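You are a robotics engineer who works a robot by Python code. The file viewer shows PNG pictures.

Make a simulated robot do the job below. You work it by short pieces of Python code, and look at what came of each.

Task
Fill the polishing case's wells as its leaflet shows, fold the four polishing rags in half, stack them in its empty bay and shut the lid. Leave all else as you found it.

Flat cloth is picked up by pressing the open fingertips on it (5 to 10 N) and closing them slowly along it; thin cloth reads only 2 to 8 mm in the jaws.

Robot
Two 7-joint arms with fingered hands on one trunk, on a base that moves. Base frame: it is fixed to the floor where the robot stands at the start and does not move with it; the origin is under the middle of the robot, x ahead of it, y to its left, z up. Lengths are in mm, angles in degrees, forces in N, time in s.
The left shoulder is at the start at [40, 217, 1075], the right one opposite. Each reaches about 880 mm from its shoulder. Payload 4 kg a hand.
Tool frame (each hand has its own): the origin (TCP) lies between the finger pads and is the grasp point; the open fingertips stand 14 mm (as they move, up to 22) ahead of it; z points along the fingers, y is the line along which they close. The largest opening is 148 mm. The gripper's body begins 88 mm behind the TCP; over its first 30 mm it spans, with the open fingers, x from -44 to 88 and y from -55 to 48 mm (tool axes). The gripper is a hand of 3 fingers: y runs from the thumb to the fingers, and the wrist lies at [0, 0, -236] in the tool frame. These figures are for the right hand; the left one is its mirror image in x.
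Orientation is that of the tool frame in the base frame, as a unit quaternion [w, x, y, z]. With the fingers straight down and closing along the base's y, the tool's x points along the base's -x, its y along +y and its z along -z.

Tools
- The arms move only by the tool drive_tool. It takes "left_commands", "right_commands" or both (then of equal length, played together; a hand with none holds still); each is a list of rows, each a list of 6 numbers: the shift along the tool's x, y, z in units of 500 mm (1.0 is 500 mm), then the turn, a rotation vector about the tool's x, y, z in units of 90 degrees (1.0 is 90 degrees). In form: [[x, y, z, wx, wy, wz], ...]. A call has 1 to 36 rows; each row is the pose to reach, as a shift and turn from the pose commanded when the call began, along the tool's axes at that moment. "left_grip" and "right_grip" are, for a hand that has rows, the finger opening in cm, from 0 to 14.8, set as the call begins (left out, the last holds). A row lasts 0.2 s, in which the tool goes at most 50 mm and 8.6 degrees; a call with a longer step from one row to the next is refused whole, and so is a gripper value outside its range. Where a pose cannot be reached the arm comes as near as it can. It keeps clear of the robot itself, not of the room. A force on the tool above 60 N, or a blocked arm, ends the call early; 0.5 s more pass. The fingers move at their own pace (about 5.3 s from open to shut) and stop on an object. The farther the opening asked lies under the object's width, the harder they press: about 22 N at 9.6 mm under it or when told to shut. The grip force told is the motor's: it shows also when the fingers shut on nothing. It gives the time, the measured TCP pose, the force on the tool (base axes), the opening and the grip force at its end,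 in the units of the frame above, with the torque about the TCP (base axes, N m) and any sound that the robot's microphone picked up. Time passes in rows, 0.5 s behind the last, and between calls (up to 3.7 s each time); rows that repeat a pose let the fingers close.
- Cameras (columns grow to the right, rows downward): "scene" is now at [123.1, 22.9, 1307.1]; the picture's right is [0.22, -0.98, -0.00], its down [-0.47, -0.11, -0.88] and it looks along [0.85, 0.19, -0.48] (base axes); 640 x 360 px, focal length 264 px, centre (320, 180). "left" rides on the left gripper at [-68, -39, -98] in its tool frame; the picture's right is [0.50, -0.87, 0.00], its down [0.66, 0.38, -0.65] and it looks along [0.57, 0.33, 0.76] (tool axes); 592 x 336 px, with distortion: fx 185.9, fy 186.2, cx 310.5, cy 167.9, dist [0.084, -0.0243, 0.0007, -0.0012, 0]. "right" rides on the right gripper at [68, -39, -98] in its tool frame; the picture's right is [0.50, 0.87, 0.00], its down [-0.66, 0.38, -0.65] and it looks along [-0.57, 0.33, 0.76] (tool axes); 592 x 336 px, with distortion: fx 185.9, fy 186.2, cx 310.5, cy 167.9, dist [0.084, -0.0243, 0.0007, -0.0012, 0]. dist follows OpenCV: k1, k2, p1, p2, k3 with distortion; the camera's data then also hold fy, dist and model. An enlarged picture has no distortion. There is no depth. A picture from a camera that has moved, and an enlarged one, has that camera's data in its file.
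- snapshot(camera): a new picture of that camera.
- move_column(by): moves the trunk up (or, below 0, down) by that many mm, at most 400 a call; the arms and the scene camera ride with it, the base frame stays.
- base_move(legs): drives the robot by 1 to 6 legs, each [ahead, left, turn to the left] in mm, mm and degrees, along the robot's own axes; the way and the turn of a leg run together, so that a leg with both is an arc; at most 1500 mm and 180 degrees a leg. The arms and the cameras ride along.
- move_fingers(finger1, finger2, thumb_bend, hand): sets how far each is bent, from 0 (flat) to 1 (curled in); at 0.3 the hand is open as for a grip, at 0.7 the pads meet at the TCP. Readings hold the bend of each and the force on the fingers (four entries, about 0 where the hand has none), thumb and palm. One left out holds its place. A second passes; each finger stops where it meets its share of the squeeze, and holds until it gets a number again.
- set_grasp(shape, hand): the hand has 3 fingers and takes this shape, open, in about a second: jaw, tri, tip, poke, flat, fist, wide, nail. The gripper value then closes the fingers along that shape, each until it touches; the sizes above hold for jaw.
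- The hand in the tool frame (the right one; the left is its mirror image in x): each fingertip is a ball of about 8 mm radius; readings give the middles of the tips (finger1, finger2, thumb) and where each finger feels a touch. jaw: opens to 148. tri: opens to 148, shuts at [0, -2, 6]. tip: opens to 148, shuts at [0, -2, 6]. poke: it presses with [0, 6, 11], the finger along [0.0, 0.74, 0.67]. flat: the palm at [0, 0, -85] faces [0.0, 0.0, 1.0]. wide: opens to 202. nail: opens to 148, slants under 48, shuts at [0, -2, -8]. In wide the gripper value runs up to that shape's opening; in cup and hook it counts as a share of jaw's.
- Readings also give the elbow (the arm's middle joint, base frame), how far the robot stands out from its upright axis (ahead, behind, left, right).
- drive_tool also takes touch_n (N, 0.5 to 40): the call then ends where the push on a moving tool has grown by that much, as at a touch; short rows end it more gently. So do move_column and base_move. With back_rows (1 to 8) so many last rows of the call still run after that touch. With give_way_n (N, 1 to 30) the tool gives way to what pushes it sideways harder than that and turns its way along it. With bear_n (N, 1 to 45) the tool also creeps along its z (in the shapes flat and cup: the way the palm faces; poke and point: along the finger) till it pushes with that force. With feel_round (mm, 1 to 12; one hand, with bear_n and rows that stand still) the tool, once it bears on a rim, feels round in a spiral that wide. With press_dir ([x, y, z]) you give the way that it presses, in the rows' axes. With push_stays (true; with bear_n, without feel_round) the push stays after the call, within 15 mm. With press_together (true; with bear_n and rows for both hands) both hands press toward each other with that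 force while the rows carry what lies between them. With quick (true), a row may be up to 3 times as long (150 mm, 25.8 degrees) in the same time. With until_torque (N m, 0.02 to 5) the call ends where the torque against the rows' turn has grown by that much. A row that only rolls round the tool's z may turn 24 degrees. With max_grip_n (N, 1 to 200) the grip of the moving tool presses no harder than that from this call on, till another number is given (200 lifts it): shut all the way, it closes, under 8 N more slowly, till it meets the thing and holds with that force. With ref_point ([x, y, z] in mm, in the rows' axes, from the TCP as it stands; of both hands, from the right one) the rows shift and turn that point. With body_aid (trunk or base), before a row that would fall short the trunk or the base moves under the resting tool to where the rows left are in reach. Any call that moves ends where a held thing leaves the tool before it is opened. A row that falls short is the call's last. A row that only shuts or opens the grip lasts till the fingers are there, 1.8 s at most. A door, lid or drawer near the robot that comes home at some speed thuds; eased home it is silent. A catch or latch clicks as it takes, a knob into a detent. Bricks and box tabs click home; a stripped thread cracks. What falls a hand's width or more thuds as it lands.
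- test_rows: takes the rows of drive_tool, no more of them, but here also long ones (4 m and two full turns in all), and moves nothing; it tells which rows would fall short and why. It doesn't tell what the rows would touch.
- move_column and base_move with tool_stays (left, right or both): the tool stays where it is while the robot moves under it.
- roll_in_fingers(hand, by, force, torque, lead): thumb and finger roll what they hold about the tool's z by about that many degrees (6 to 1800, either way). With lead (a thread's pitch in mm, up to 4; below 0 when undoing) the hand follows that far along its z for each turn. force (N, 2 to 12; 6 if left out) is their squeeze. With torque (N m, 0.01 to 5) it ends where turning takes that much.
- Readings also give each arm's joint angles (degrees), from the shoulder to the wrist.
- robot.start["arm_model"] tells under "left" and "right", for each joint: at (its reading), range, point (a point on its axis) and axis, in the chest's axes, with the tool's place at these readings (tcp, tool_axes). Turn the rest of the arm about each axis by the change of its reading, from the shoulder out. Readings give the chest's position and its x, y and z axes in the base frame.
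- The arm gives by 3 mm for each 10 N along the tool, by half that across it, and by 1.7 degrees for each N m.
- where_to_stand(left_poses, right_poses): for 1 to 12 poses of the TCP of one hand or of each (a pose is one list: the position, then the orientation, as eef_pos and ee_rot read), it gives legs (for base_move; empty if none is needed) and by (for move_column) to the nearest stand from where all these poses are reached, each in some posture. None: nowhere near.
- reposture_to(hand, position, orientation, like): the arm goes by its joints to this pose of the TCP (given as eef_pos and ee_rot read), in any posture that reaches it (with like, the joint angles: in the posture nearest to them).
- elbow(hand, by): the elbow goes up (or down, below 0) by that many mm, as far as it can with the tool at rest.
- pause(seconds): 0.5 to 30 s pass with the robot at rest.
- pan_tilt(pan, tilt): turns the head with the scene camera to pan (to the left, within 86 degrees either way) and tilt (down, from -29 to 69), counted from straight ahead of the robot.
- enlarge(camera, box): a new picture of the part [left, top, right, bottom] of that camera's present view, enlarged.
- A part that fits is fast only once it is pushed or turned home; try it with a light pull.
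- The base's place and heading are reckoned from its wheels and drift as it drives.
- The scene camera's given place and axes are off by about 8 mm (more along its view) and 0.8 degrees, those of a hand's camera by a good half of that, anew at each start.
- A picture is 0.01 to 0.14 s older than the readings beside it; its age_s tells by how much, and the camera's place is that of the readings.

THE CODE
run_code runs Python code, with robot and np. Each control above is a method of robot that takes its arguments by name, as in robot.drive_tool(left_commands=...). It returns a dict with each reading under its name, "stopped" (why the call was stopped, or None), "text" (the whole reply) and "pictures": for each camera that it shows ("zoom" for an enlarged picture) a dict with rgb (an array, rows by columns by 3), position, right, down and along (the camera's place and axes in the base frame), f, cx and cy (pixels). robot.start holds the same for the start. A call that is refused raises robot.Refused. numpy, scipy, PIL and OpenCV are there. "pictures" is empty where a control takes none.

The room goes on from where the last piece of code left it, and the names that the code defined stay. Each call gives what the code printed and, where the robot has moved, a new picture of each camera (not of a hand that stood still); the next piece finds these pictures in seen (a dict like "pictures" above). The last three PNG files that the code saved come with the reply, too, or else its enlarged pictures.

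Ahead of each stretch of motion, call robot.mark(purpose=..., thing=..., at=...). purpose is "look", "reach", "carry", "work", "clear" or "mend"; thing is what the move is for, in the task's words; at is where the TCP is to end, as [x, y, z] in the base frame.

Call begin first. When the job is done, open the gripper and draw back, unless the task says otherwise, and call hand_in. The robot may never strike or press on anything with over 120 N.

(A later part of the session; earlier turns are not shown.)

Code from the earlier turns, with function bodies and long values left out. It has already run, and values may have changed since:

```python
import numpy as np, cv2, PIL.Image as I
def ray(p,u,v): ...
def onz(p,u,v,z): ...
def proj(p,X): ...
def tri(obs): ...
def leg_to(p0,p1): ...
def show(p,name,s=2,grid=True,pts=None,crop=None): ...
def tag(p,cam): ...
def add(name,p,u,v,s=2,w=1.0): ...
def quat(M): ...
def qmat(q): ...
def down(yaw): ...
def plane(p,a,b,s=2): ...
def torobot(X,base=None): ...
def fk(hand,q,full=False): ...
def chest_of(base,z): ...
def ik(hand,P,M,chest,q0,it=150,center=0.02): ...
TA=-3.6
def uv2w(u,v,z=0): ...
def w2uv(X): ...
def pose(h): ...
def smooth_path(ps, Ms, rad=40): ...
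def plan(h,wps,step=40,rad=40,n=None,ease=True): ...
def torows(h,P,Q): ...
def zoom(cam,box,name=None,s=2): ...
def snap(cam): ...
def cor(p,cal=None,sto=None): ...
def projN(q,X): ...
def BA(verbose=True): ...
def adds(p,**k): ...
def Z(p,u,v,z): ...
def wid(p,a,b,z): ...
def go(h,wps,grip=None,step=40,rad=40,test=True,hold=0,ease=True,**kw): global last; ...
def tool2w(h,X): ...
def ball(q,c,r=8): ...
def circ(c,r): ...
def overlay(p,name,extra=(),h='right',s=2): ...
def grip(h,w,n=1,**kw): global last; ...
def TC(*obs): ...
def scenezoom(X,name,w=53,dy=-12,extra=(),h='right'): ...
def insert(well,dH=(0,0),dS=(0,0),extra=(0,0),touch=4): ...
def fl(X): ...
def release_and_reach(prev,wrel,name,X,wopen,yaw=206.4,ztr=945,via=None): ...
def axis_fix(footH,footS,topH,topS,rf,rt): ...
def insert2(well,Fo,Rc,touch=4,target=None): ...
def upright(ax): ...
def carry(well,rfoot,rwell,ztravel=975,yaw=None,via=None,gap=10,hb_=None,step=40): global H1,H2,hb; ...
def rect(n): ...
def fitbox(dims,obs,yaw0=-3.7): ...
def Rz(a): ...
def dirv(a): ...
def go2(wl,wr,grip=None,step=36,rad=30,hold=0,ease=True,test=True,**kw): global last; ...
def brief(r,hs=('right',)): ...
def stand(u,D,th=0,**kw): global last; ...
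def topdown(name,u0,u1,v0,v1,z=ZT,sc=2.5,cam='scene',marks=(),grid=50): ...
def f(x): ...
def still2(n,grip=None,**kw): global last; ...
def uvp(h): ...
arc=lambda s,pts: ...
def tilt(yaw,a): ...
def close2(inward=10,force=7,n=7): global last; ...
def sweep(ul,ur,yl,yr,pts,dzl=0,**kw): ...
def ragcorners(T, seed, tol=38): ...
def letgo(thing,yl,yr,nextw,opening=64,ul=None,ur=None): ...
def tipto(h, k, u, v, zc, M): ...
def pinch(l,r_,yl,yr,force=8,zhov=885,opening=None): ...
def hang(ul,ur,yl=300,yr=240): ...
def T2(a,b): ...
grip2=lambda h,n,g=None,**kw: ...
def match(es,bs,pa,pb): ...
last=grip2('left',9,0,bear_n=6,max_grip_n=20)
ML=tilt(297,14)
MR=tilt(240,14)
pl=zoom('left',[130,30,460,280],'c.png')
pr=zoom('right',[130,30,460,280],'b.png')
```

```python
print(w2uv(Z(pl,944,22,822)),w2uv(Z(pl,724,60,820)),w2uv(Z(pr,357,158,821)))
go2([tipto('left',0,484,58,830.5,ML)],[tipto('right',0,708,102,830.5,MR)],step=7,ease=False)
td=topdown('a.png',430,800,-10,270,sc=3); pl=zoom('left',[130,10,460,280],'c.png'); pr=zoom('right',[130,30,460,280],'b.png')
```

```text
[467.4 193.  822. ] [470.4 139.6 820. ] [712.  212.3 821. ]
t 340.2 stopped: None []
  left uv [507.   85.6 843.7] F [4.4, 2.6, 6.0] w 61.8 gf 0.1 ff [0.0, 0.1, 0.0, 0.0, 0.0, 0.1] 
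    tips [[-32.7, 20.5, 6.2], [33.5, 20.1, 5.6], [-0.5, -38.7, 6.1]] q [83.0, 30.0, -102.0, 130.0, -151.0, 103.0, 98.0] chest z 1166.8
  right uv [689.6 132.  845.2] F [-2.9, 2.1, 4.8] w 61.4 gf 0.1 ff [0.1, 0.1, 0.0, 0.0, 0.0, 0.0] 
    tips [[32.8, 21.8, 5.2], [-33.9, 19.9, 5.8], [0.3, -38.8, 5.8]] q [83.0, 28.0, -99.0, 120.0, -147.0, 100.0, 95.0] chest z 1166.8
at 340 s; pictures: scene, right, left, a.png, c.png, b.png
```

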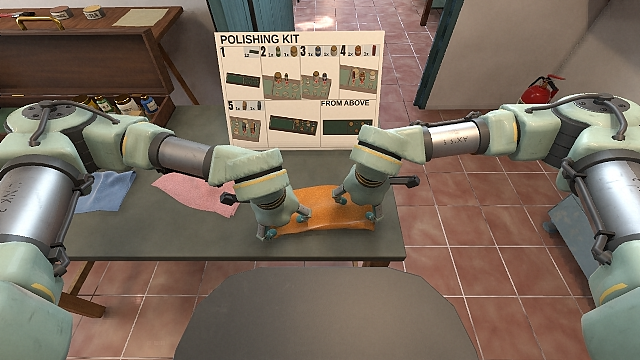

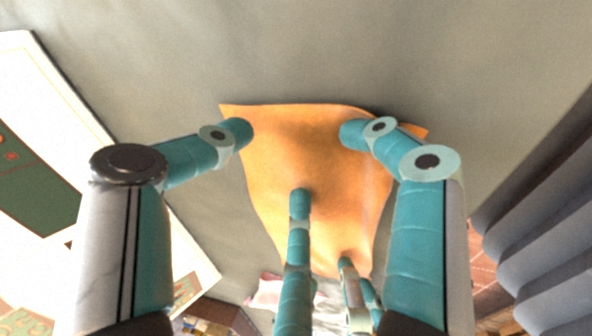

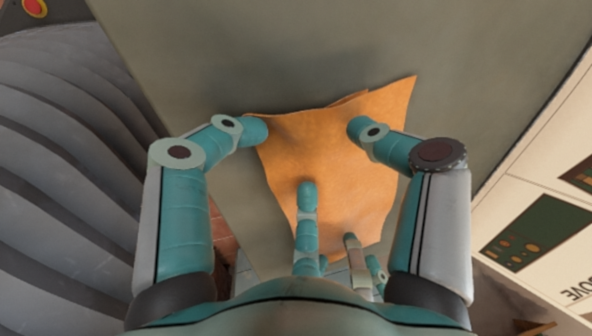

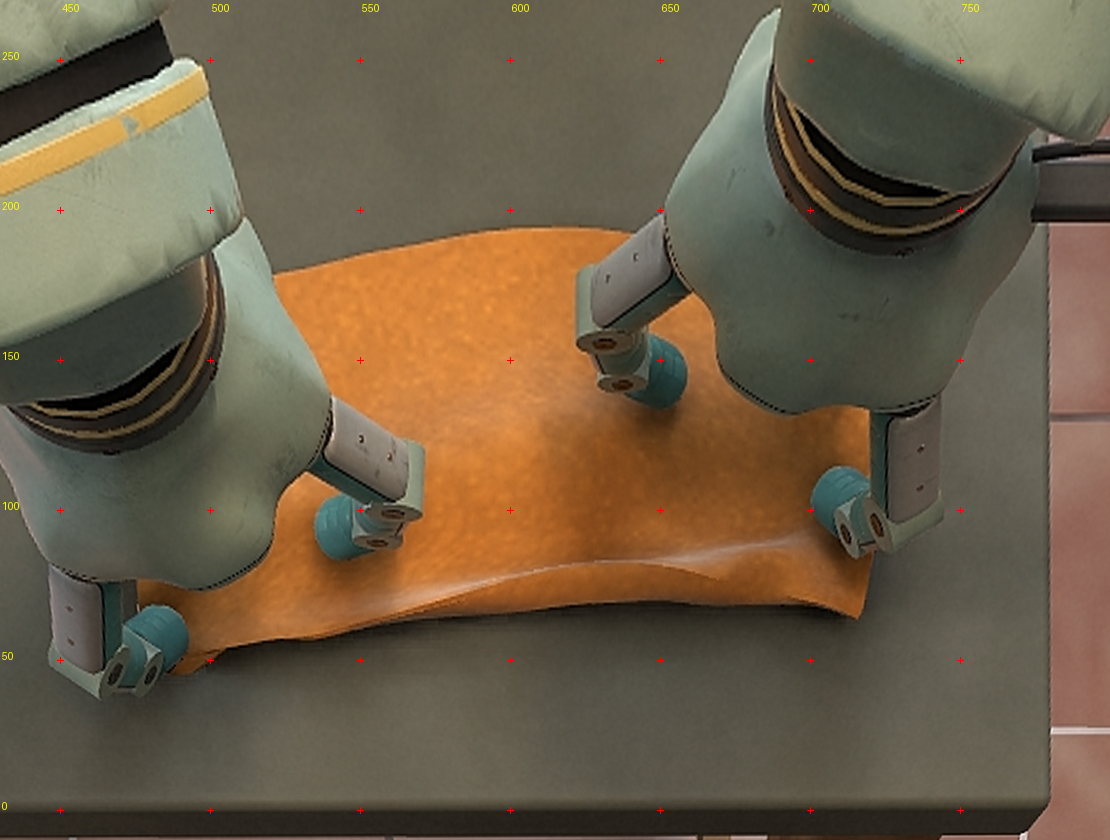

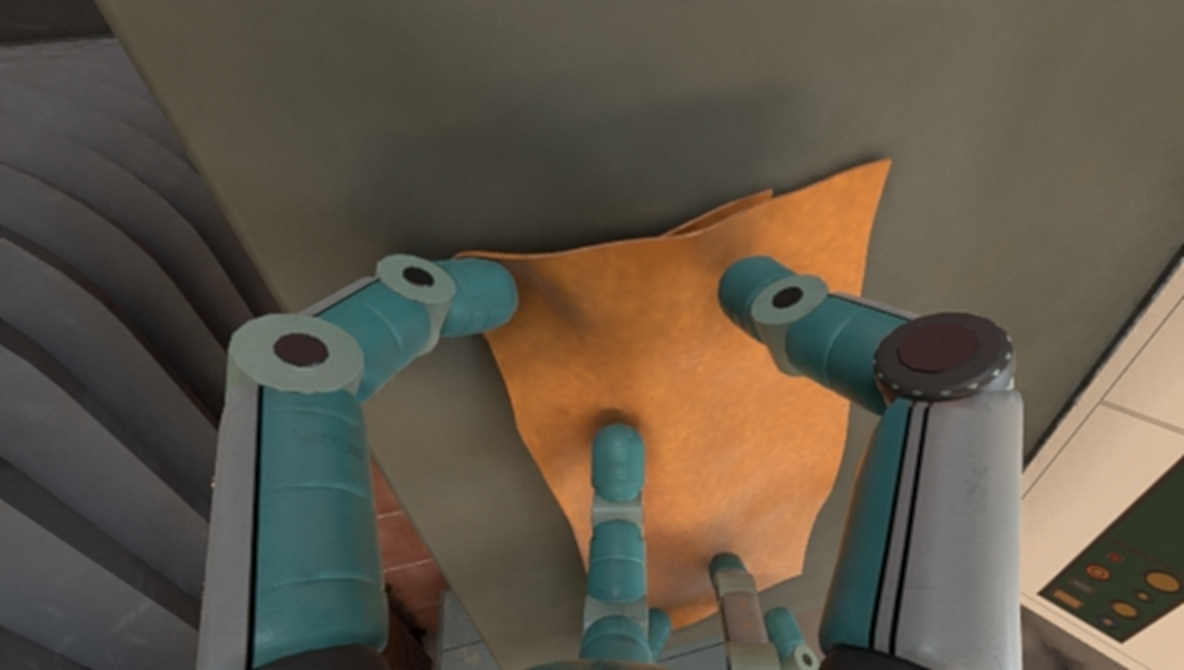

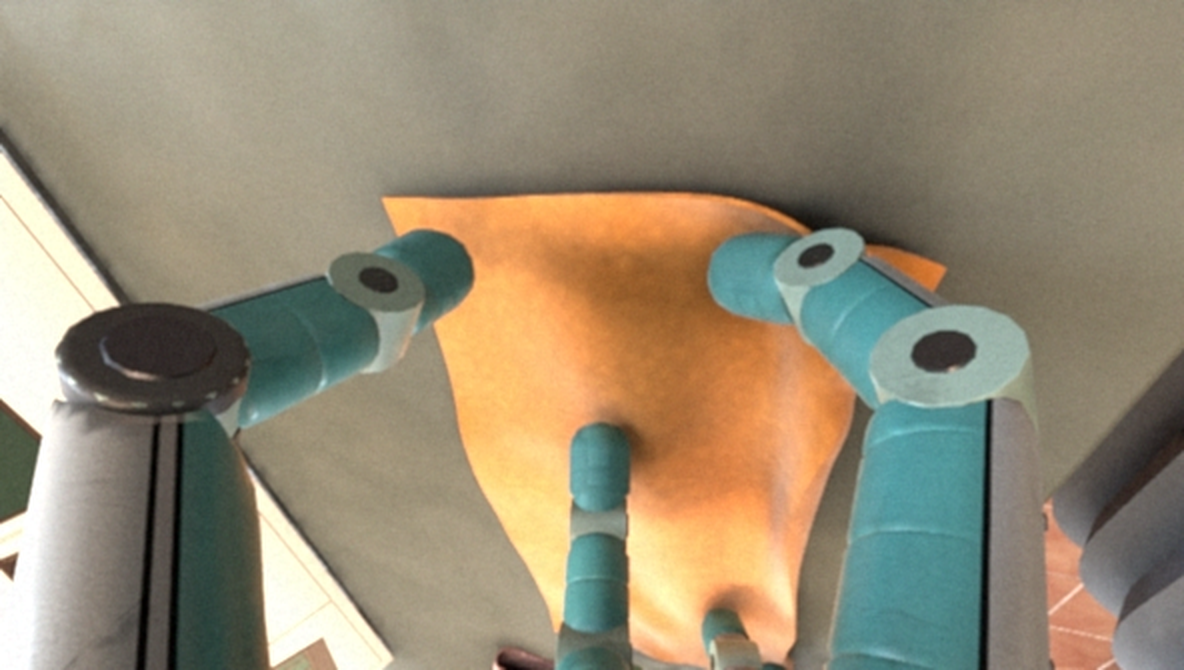

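```python
robot.mark(purpose="clear", thing="orange polishing rag", at=fl(uv2w(705,100,915)))
l,r_=uvp('left'),uvp('right')
go2([uv2w(l[0]+2,l[1]+1,872),(uv2w(505,85,912),tilt(285,0))],[uv2w(r_[0]-1,r_[1],872),(uv2w(700,102,912),tilt(258,0))],step=26,rad=18,hold=1)
td=topdown('a.png',430,800,-10,270,sc=3); pl=zoom('left',[150,30,460,250],'c.png'); pr=zoom('right',[150,30,460,250],'b.png')
```

```text
t 342.2 stopped: None []
  left uv [502.7  83.7 908.8] F [-0.1, 0.1, -0.1] w 62.6 gf 0.2 ff [0.0, 0.1, 0.1, 0.0, 0.1, 0.0] 
    tips [[-34.8, 20.0, 6.8], [33.5, 20.1, 5.6], [-0.5, -38.7, 6.1]] q [90.0, 31.0, -95.0, 122.0, -125.0, 104.0, 74.0] chest z 1166.7
  right uv [700.2 101.1 909.9] F [-0.5, 0.4, -0.3] w 61.4 gf 0.1 ff [0.0, 0.0, 0.0, 0.0, 0.0, 0.0] 
    tips [[33.8, 20.0, 5.5], [-33.9, 19.9, 5.8], [0.3, -38.8, 5.8]] q [92.0, 30.0, -96.0, 118.0, -124.0, 103.0, 68.0] chest z 1166.7
at 342 s; pictures: scene, right, left, a.png, c.png, b.png
```

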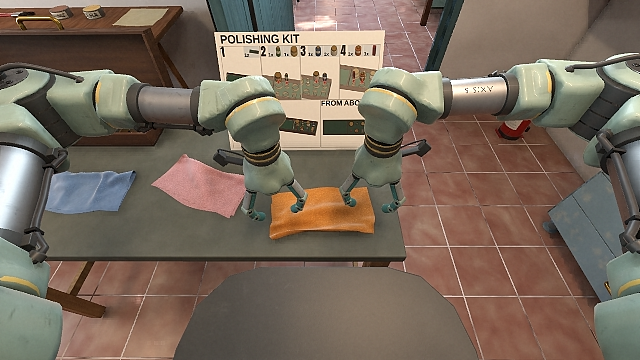

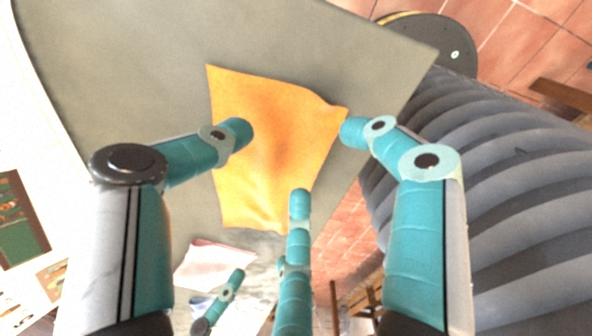

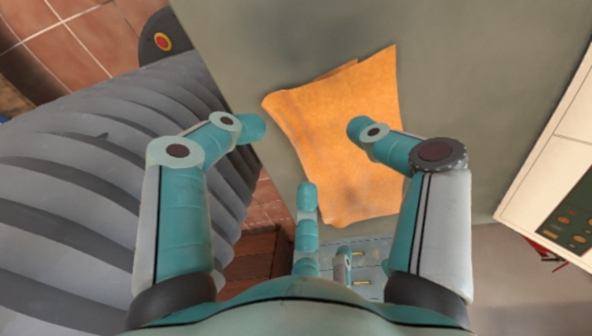

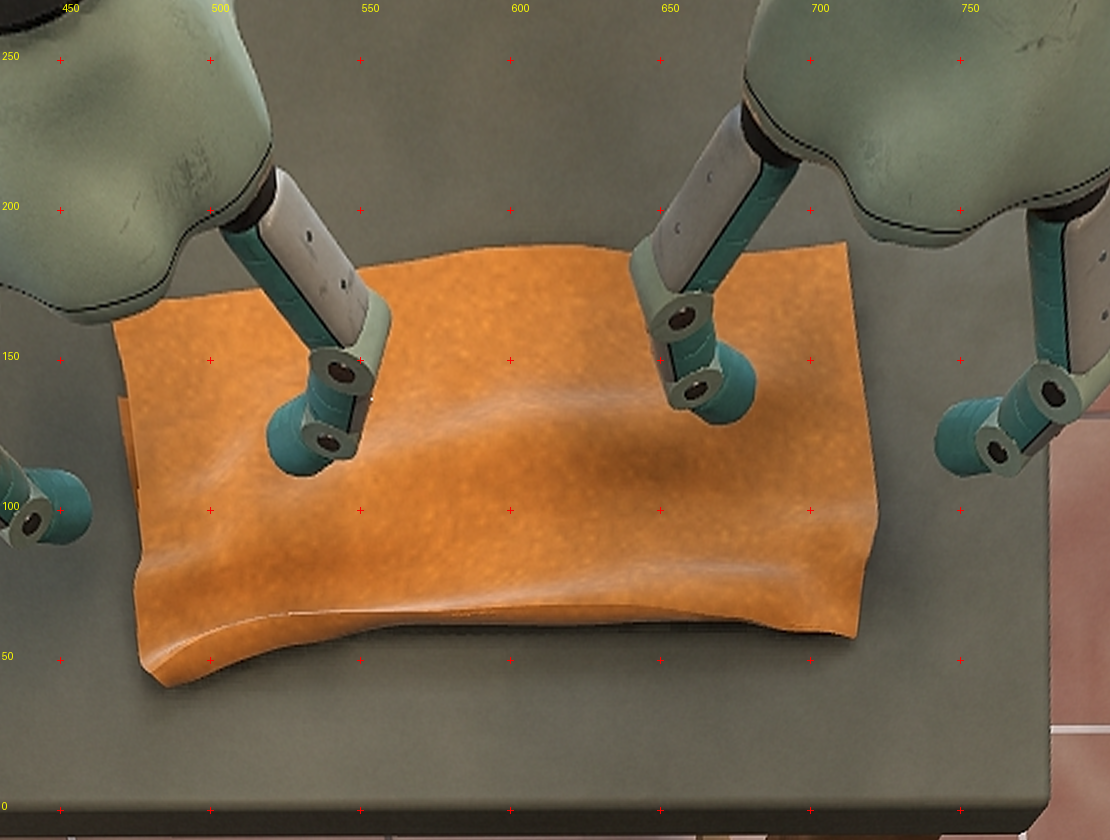

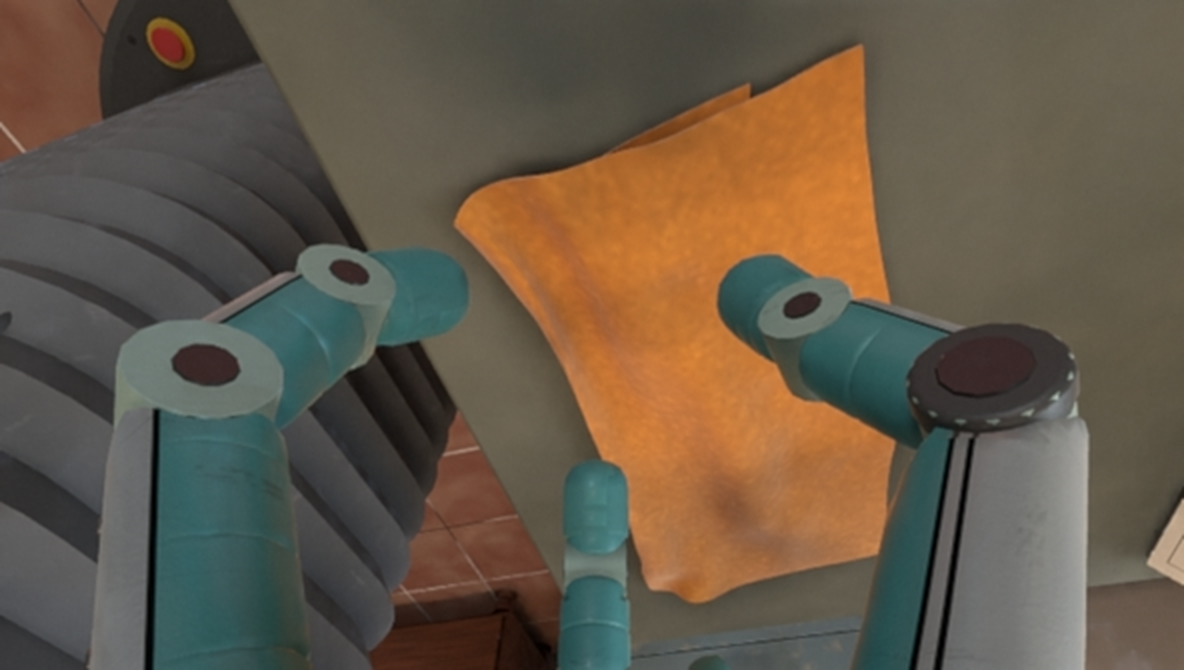

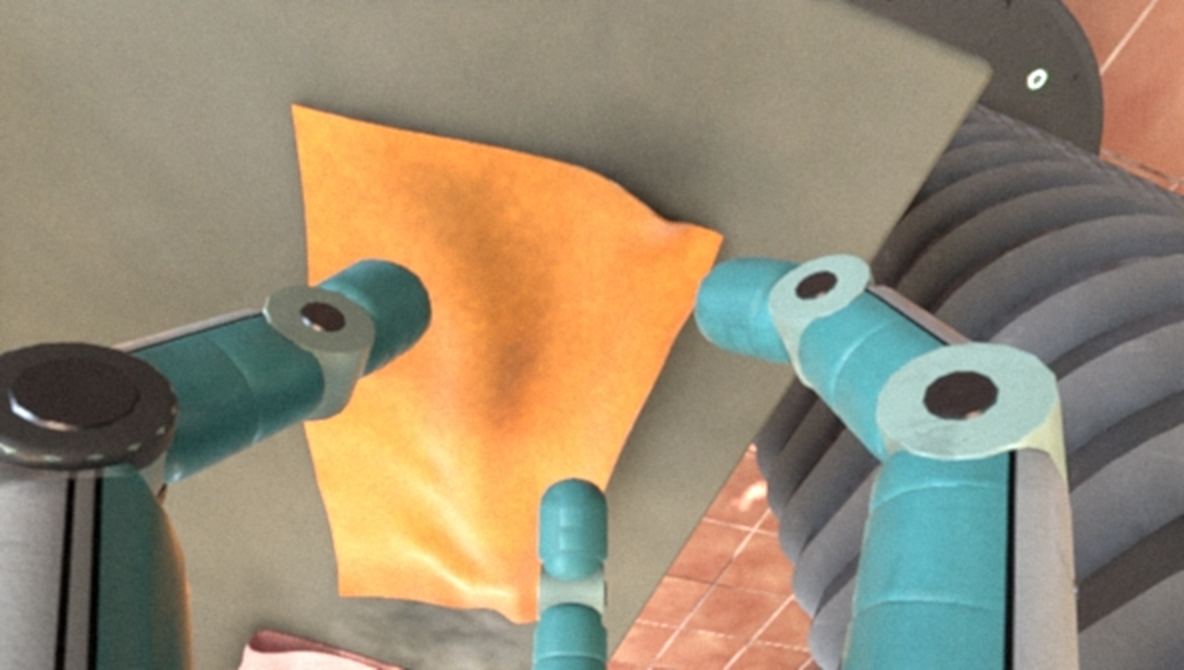

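```python
robot.mark(purpose="reach", thing="folded orange rag", at=fl(uv2w(691.5,81,837)))
go2([(uv2w(504,67,872),tilt(306,0)),uv2w(504,66,840)],[(uv2w(691.5,82,872),tilt(237,0)),uv2w(691.5,81,840)],grip=42,step=22,rad=15)
still2(4,bear_n=6)
pl=zoom('left',[170,30,460,250],'c.png'); pr=zoom('right',[150,30,440,250],'b.png')
```

```text
t 343.9 stopped: None []
  left uv [503.7  65.9 840. ] F [-0.1, 0.1, 0.8] w 42.2 gf 0.1 ff [0.1, 0.1, 0.0, 0.0, 0.1, 0.0] 
    tips [[-24.7, 15.0, 6.2], [25.3, 14.6, 6.8], [0.4, -30.0, 5.8]] q [81.0, 31.0, -97.0, 123.0, -135.0, 102.0, 98.0] chest z 1165.0
  right uv [691.8  81.  839.8] F [0.2, 0.7, 0.0] w 41.4 gf 0.1 ff [0.0, 0.0, 0.1, 0.1, 0.1, 0.0] 
    tips [[24.7, 14.7, 6.4], [-25.1, 13.8, 6.0], [0.4, -29.0, 5.9]] q [82.0, 29.0, -98.0, 120.0, -133.0, 101.0, 94.0] chest z 1165.0
t 345.4 stopped: None []
  left uv [504.3  65.9 836.3] F [-1.0, -0.2, 3.9] w 42.6 gf 0.0 ff [0.1, 0.0, 0.1, 0.0, 0.1, 0.1] 
    tips [[-24.7, 15.0, 6.2], [25.3, 14.6, 6.8], [0.4, -30.0, 5.8]] q [81.0, 30.0, -97.0, 123.0, -135.0, 102.0, 98.0] chest z 1165.0
  right uv [691.9  81.2 836.8] F [1.4, -0.7, 6.8] w 41.4 gf 0.0 ff [0.0, 0.0, 0.0, 0.0, 0.0, 0.0] 
    tips [[24.7, 14.7, 6.4], [-25.1, 13.8, 6.0], [0.5, -27.5, 6.1]] q [82.0, 28.0, -98.0, 119.0, -134.0, 101.0, 94.0] chest z 1165.0
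at 345 s; pictures: scene, right, left, c.png, b.png
```

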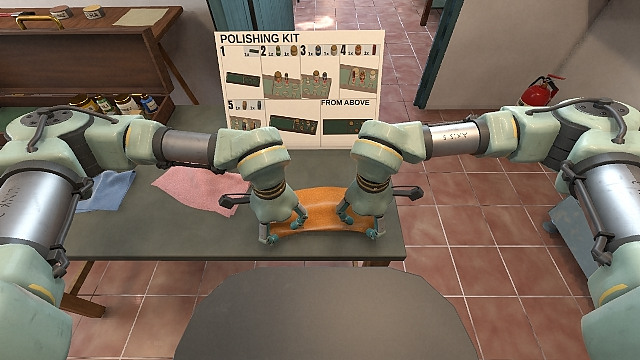

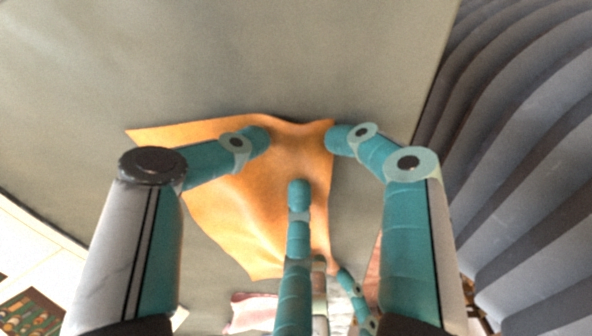

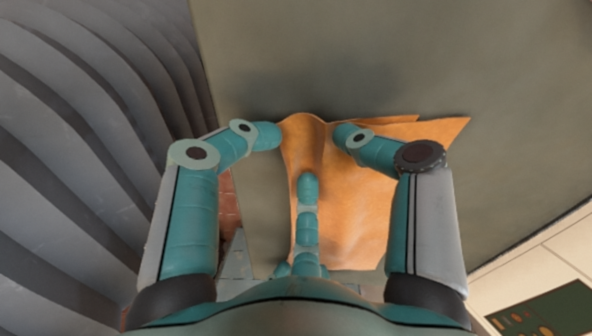

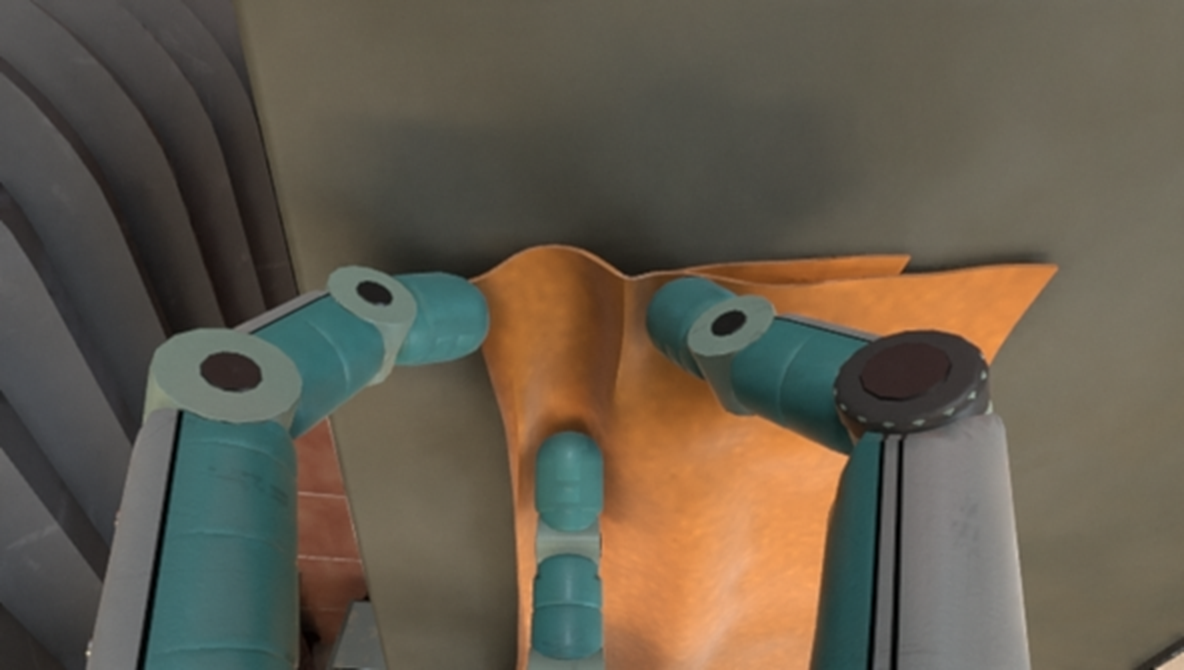

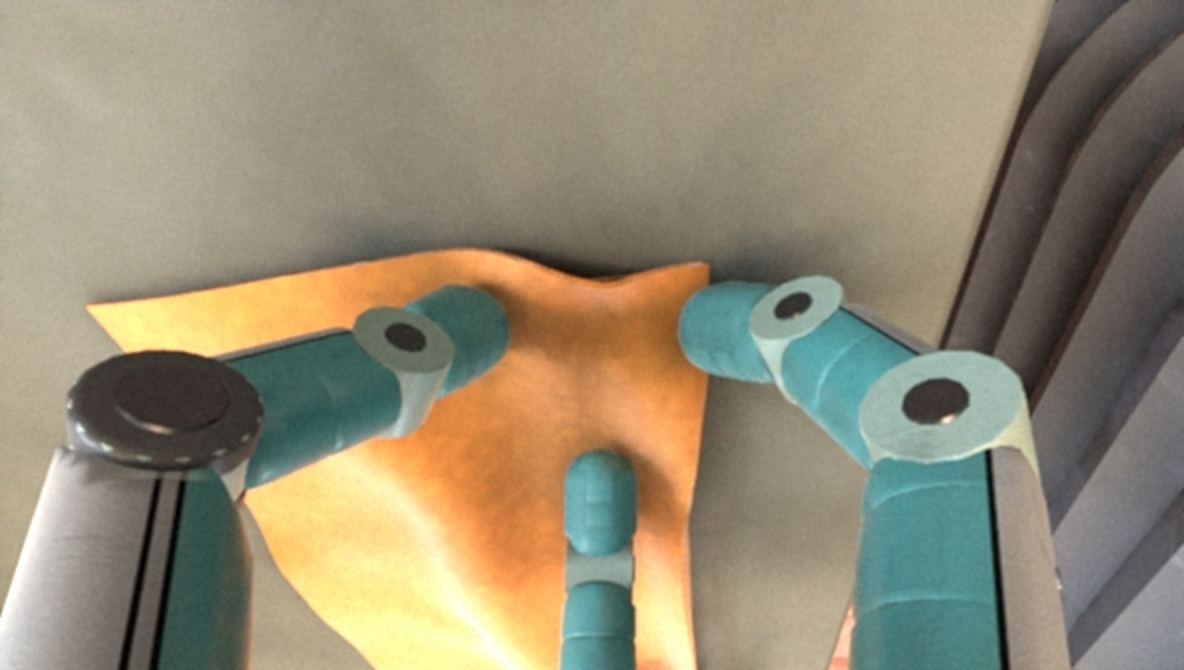

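```python
def shut(h,force=6,n=7):
    global last
    last=grip2(h,n,0,bear_n=force,max_grip_n=20); brief(last,(h,))
    if last['stopped']:
        last=grip2(h,n,0,bear_n=force,max_grip_n=20); brief(last,(h,))
shut('left'); shut('right')
pl=zoom('left',[170,30,460,250],'c.png'); pr=zoom('right',[150,30,440,250],'b.png')
```

```text
t 349.0 stopped: None []
  left uv [504.2  65.9 834.3] F [0.0, 0.3, 6.3] w 20.3 gf 19.8 ff [0.0, 0.0, 0.1, 0.1, 0.0, 0.0] 
    tips [[-9.4, 4.6, 3.1], [5.3, 1.6, 1.9], [-0.4, -15.2, 3.1]] q [80.0, 30.0, -97.0, 123.0, -136.0, 102.0, 98.0] chest z 1165.0
t 353.0 stopped: None []
  right uv [691.6  81.1 835.9] F [-0.2, 0.3, 6.0] w 15.8 gf 20.0 ff [0.0, 0.0, 0.1, 0.1, 0.1, 0.0] 
    tips [[2.1, 3.3, 3.0], [-11.8, 6.3, 2.4], [-0.1, -12.2, 4.7]] q [81.0, 28.0, -98.0, 119.0, -134.0, 100.0, 94.0] chest z 1165.0
at 353 s; pictures: scene, right, left, c.png, b.png
```

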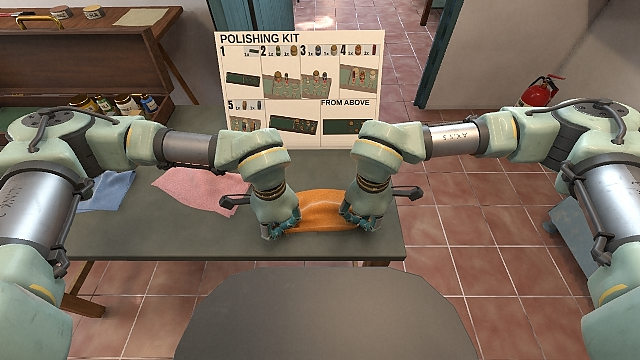

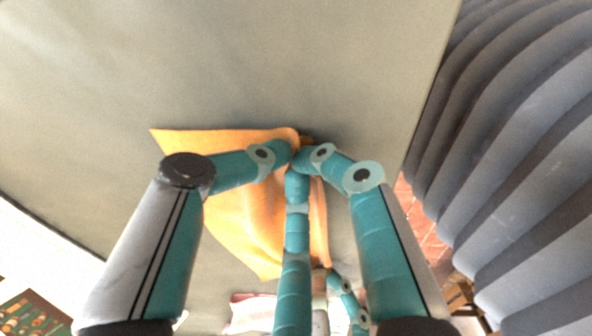

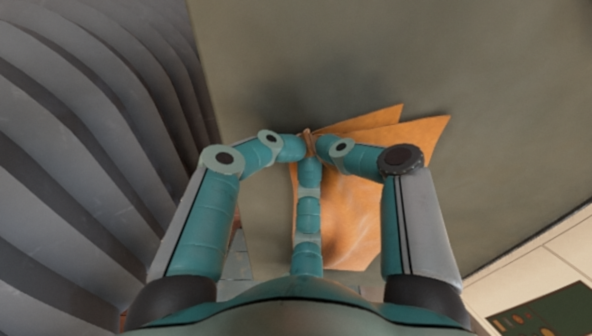

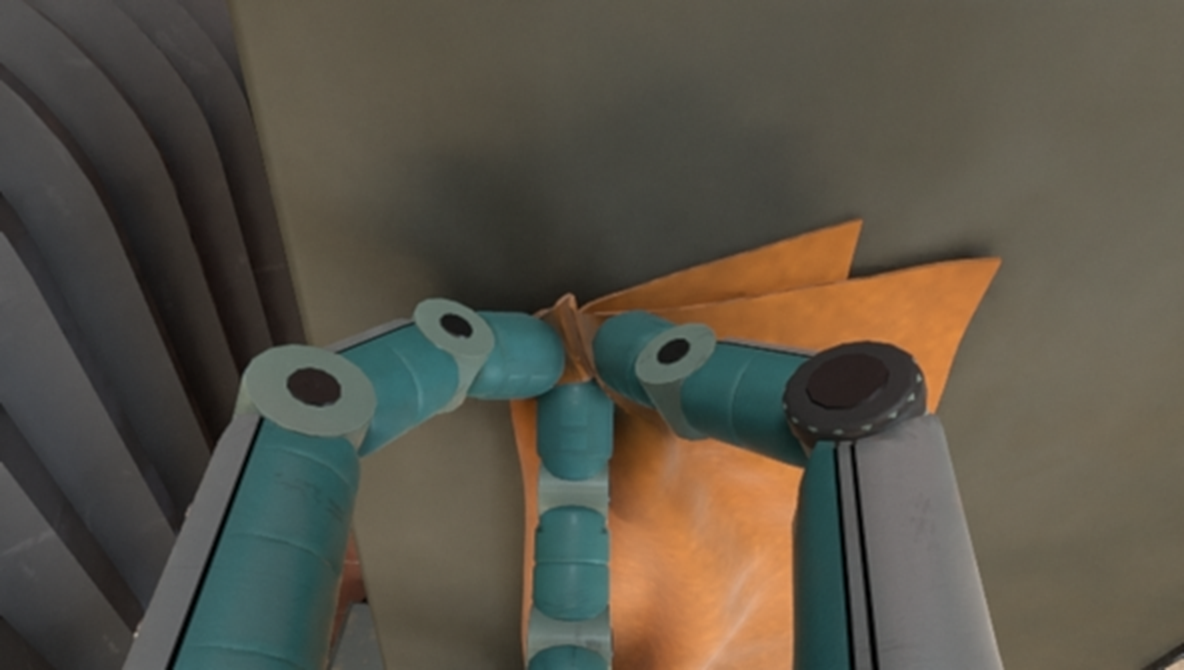

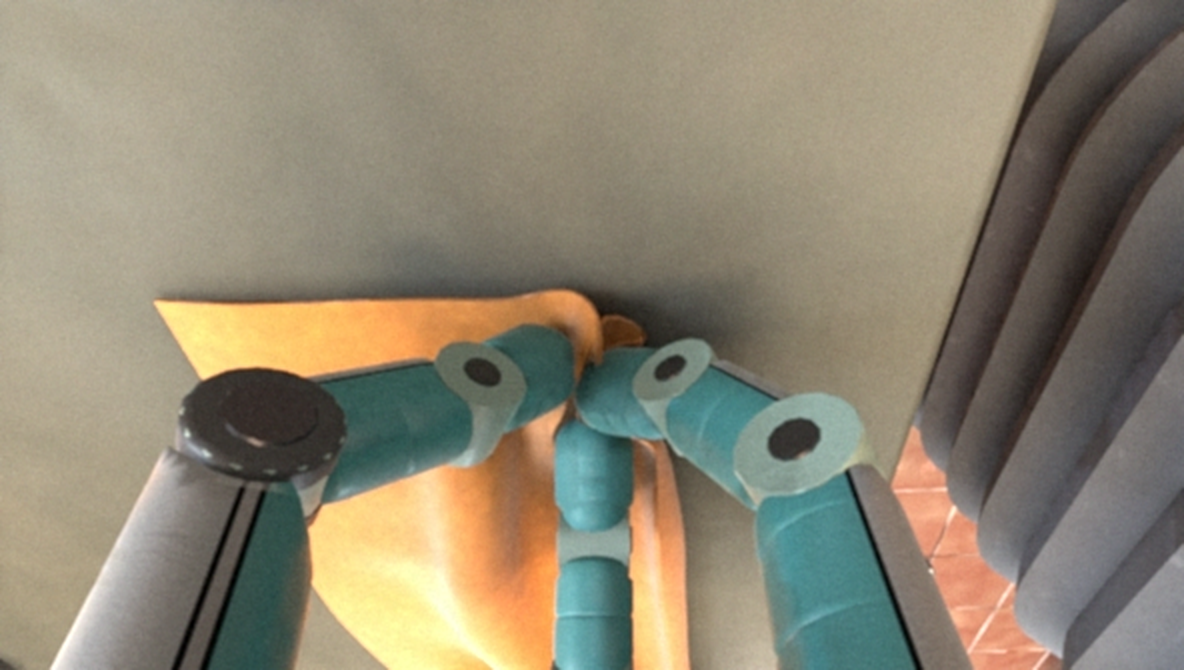

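```python
robot.mark(purpose="carry", thing="folded orange rag", at=fl(uv2w(-264,480,856)))
go2([uv2w(505,72,880),(uv2w(512,125,950),tilt(302,0)),(uv2w(514,150,1000),tilt(300,0))],[uv2w(691,86,880),(uv2w(698,130,950),tilt(239,0)),(uv2w(700,150,1000),tilt(240,0))],step=22,rad=30,hold=1)
ps=zoom('scene',[255,115,405,215],'a.png'); pr=zoom('right',[170,20,440,250],'b.png'); pl=zoom('left',[170,20,440,250],'c.png')
```

```text
t 355.6 stopped: None []
  left uv [514.7 150.9 997.9] F [0.2, -0.3, 0.1] w 18.6 gf 20.2 ff [0.0, 0.0, 0.0, 0.0, 0.0, 0.1] 
    tips [[-9.4, 4.6, 3.1], [4.3, 1.2, 2.4], [-0.4, -15.2, 3.1]] q [100.0, 27.0, -91.0, 105.0, -117.0, 111.0, 72.0] chest z 1164.9
  right uv [700.1 149.6 997.6] F [-0.5, 0.5, -0.8] w 15.0 gf 20.0 ff [0.0, 0.0, 0.1, 0.0, 0.0, 0.0] 
    tips [[2.1, 3.3, 3.0], [-11.8, 6.3, 2.4], [-0.1, -12.2, 4.7]] q [101.0, 28.0, -92.0, 106.0, -116.0, 111.0, 72.0] chest z 1164.9
at 356 s; pictures: scene, right, left, a.png, b.png, c.png
```

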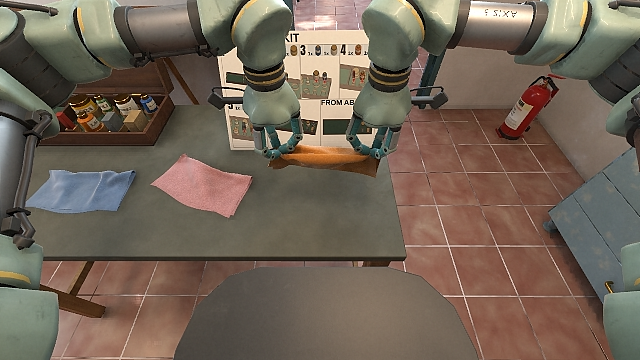

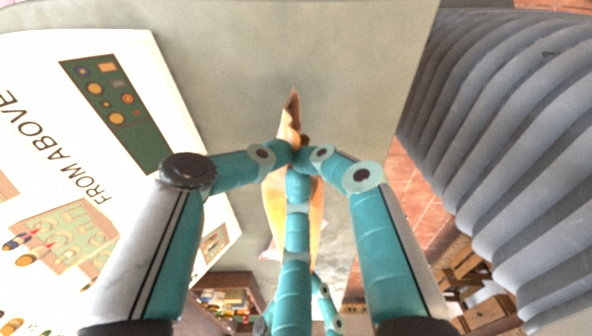

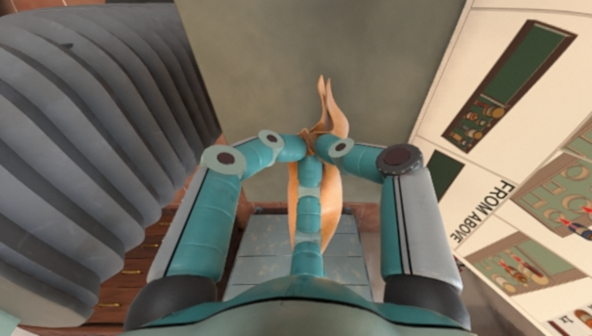

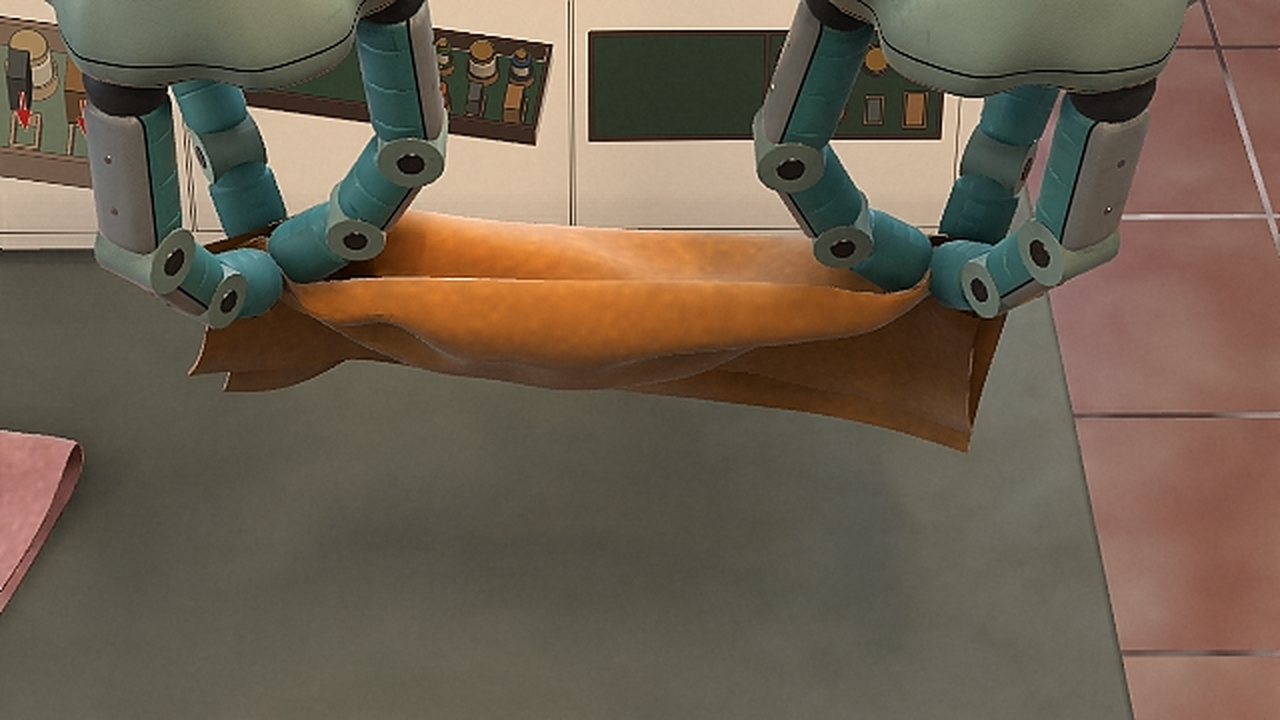

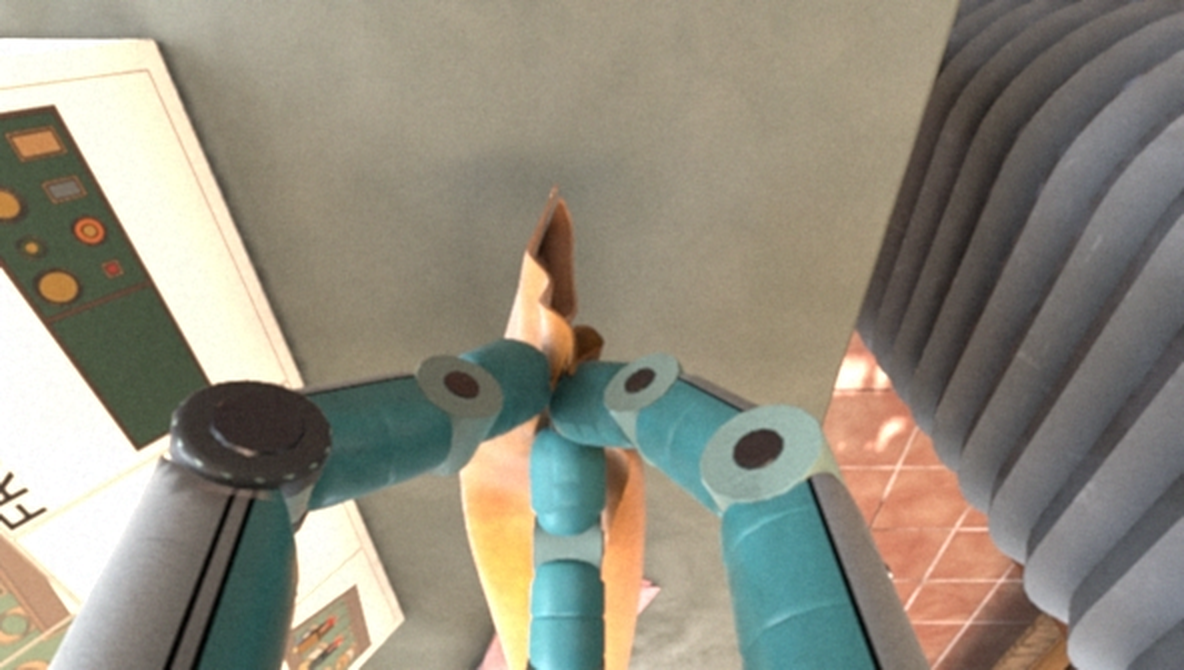

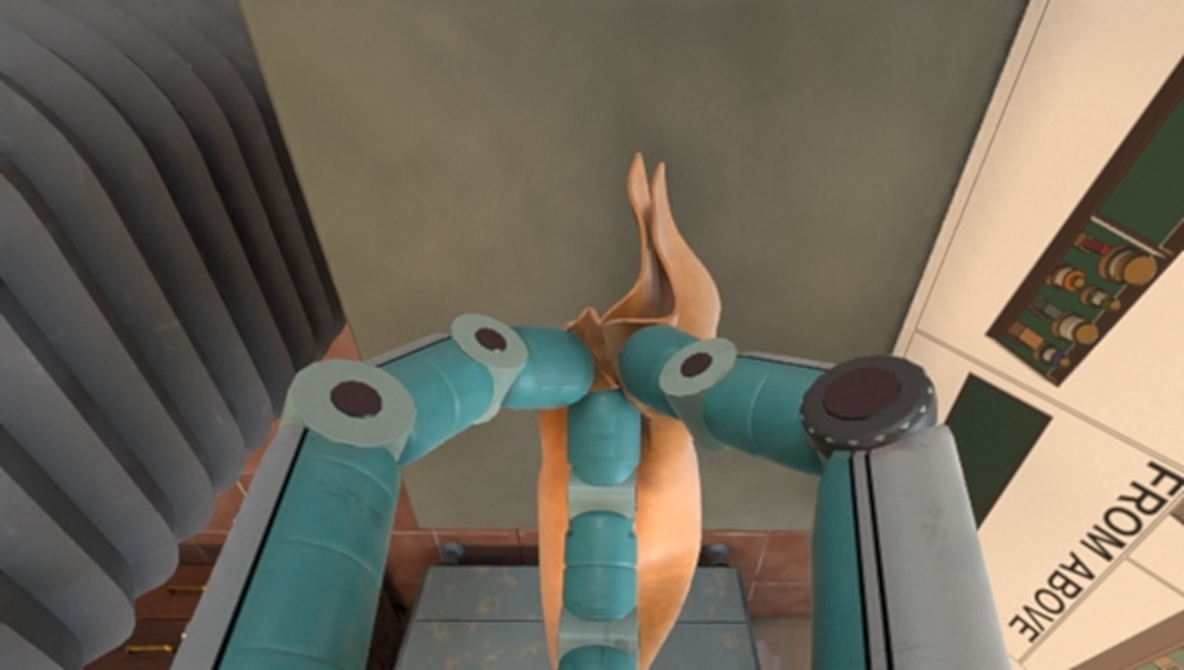

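```python
print('front L',T2((ps,189,374),(pl,638,152)),'back L',T2((ps,223,390),(pl,661,162)))
print('R',T2((ps,968,451),(pr,555,185)), last['trunk travel left (down, up)'])
```

```text
front L (array([477.3, 161.2, 931.7]), ([0.6, 0.6],)) back L (array([484.3, 169.1, 914.9]), ([0.8, 0.8],))
R (array([718.5, 158.1, 897.5]), ([0.7, 0.7],)) [-338.0, 168.0]
at 356 s; pictures: none, as the robot has not moved
```

```python
for (u,D) in [(-305,265),(-305,275),(-358,300),(-358,310)]:
  for a in (22,30):
    for cz in (1090,1130):
        b=[*uv2w(u,-D)[:2],90+TA]; out=[]
        for h,uu,y in (('left',-452,300),('right',-266,240)):
            q,err,mg,el=ik(h,uv2w(uu,484,856),tilt(y,a),chest_of(b,cz),last[h+'_joint angles'])
            out.append((round(err,1),round(mg,1),int(q[3]),np.round(w2uv(el)).tolist()))
        print(u,D,a,cz,out)
```

```text
-305 265 22 1090 [(np.float64(0.0), np.float64(33.7), 40, [-560.0, 139.0, 1098.0]), (np.float64(0.7), np.float64(8.9), 10, [-189.0, 127.0, 1082.0])]
-305 265 22 1130 [(np.float64(0.0), np.float64(33.0), 38, [-555.0, 139.0, 1113.0]), (np.float64(3.1), np.float64(8.9), 10, [-188.0, 125.0, 1099.0])]
-305 265 30 1090 [(np.float64(0.0), np.float64(39.8), 56, [-599.0, 132.0, 1104.0]), (np.float64(0.0), np.float64(24.7), 44, [-106.0, 140.0, 1098.0])]
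-305 265 30 1130 [(np.float64(0.0), np.float64(39.1), 54, [-595.0, 133.0, 1120.0]), (np.float64(0.0), np.float64(23.9), 42, [-111.0, 140.0, 1113.0])]
-305 275 22 1090 [(np.float64(0.0), np.float64(30.0), 32, [-539.0, 131.0, 1092.0]), (np.float64(11.6), np.float64(14.2), 16, [-173.0, 121.0, 1084.0])]
-305 275 22 1130 [(np.float64(0.0), np.float64(27.6), 29, [-532.0, 130.0, 1108.0]), (np.float64(14.9), np.float64(15.1), 18, [-166.0, 121.0, 1104.0])]
-305 275 30 1090 [(np.float64(0.0), np.float64(38.0), 51, [-587.0, 125.0, 1099.0]), (np.float64(0.0), np.float64(22.4), 37, [-121.0, 129.0, 1092.0])]
-305 275 30 1130 [(np.float64(0.0), np.float64(37.2), 49, [-583.0, 125.0, 1115.0]), (np.float64(0.0), np.float64(21.3), 35, [-127.0, 128.0, 1106.0])]
-358 300 22 1090 [(np.float64(34.0), np.float64(21.2), 27, [-545.0, 105.0, 1107.0]), (np.float64(35.8), np.float64(20.2), 28, [-170.0, 104.0, 1109.0])]
-358 300 22 1130 [(np.float64(40.4), np.float64(18.8), 30, [-551.0, 105.0, 1130.0]), (np.float64(42.2), np.float64(18.1), 31, [-164.0, 105.0, 1131.0])]
-358 300 30 1090 [(np.float64(0.0), np.float64(23.7), 27, [-549.0, 105.0, 1082.0]), (np.float64(0.0), np.float64(23.0), 26, [-170.0, 105.0, 1082.0])]
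-358 300 30 1130 [(np.float64(0.0), np.float64(21.1), 23, [-537.0, 103.0, 1097.0]), (np.float64(0.0), np.float64(19.8), 21, [-183.0, 102.0, 1096.0])]
-358 310 22 1090 [(np.float64(58.0), np.float64(12.1), 35, [-558.0, 94.0, 1128.0]), (np.float64(66.3), np.float64(11.9), 38, [-153.0, 93.0, 1133.0])]
-358 310 22 1130 [(np.float64(228.8), np.float64(0.0), 2, [-445.0, 66.0, 1065.0]), (np.float64(58.5), np.float64(2.8), 4, [-219.0, 85.0, 1089.0])]
-358 310 30 1090 [(np.float64(3.3), np.float64(8.9), 10, [-505.0, 89.0, 1073.0]), (np.float64(4.1), np.float64(8.9), 10, [-211.0, 89.0, 1073.0])]
-358 310 30 1130 [(np.float64(6.9), np.float64(8.9), 10, [-506.0, 87.0, 1090.0]), (np.float64(7.6), np.float64(8.9), 10, [-211.0, 87.0, 1090.0])]
at 356 s; pictures: none, as the robot has not moved
```

```python
stand(-298,268,th=2.5)
print(uvp('left'),uvp('right'),last['left_gripper_width'],last['right_gripper_width'])
ps=zoom('scene',[200,60,440,195],'a.png')
```

```text
base None [-300.2 -269.3] heading off 1.8
[-402.8  195.3  997.5] [-217.3  199.   997.4] 18.6 15.0
at 361 s; pictures: scene, right, left, a.png
```

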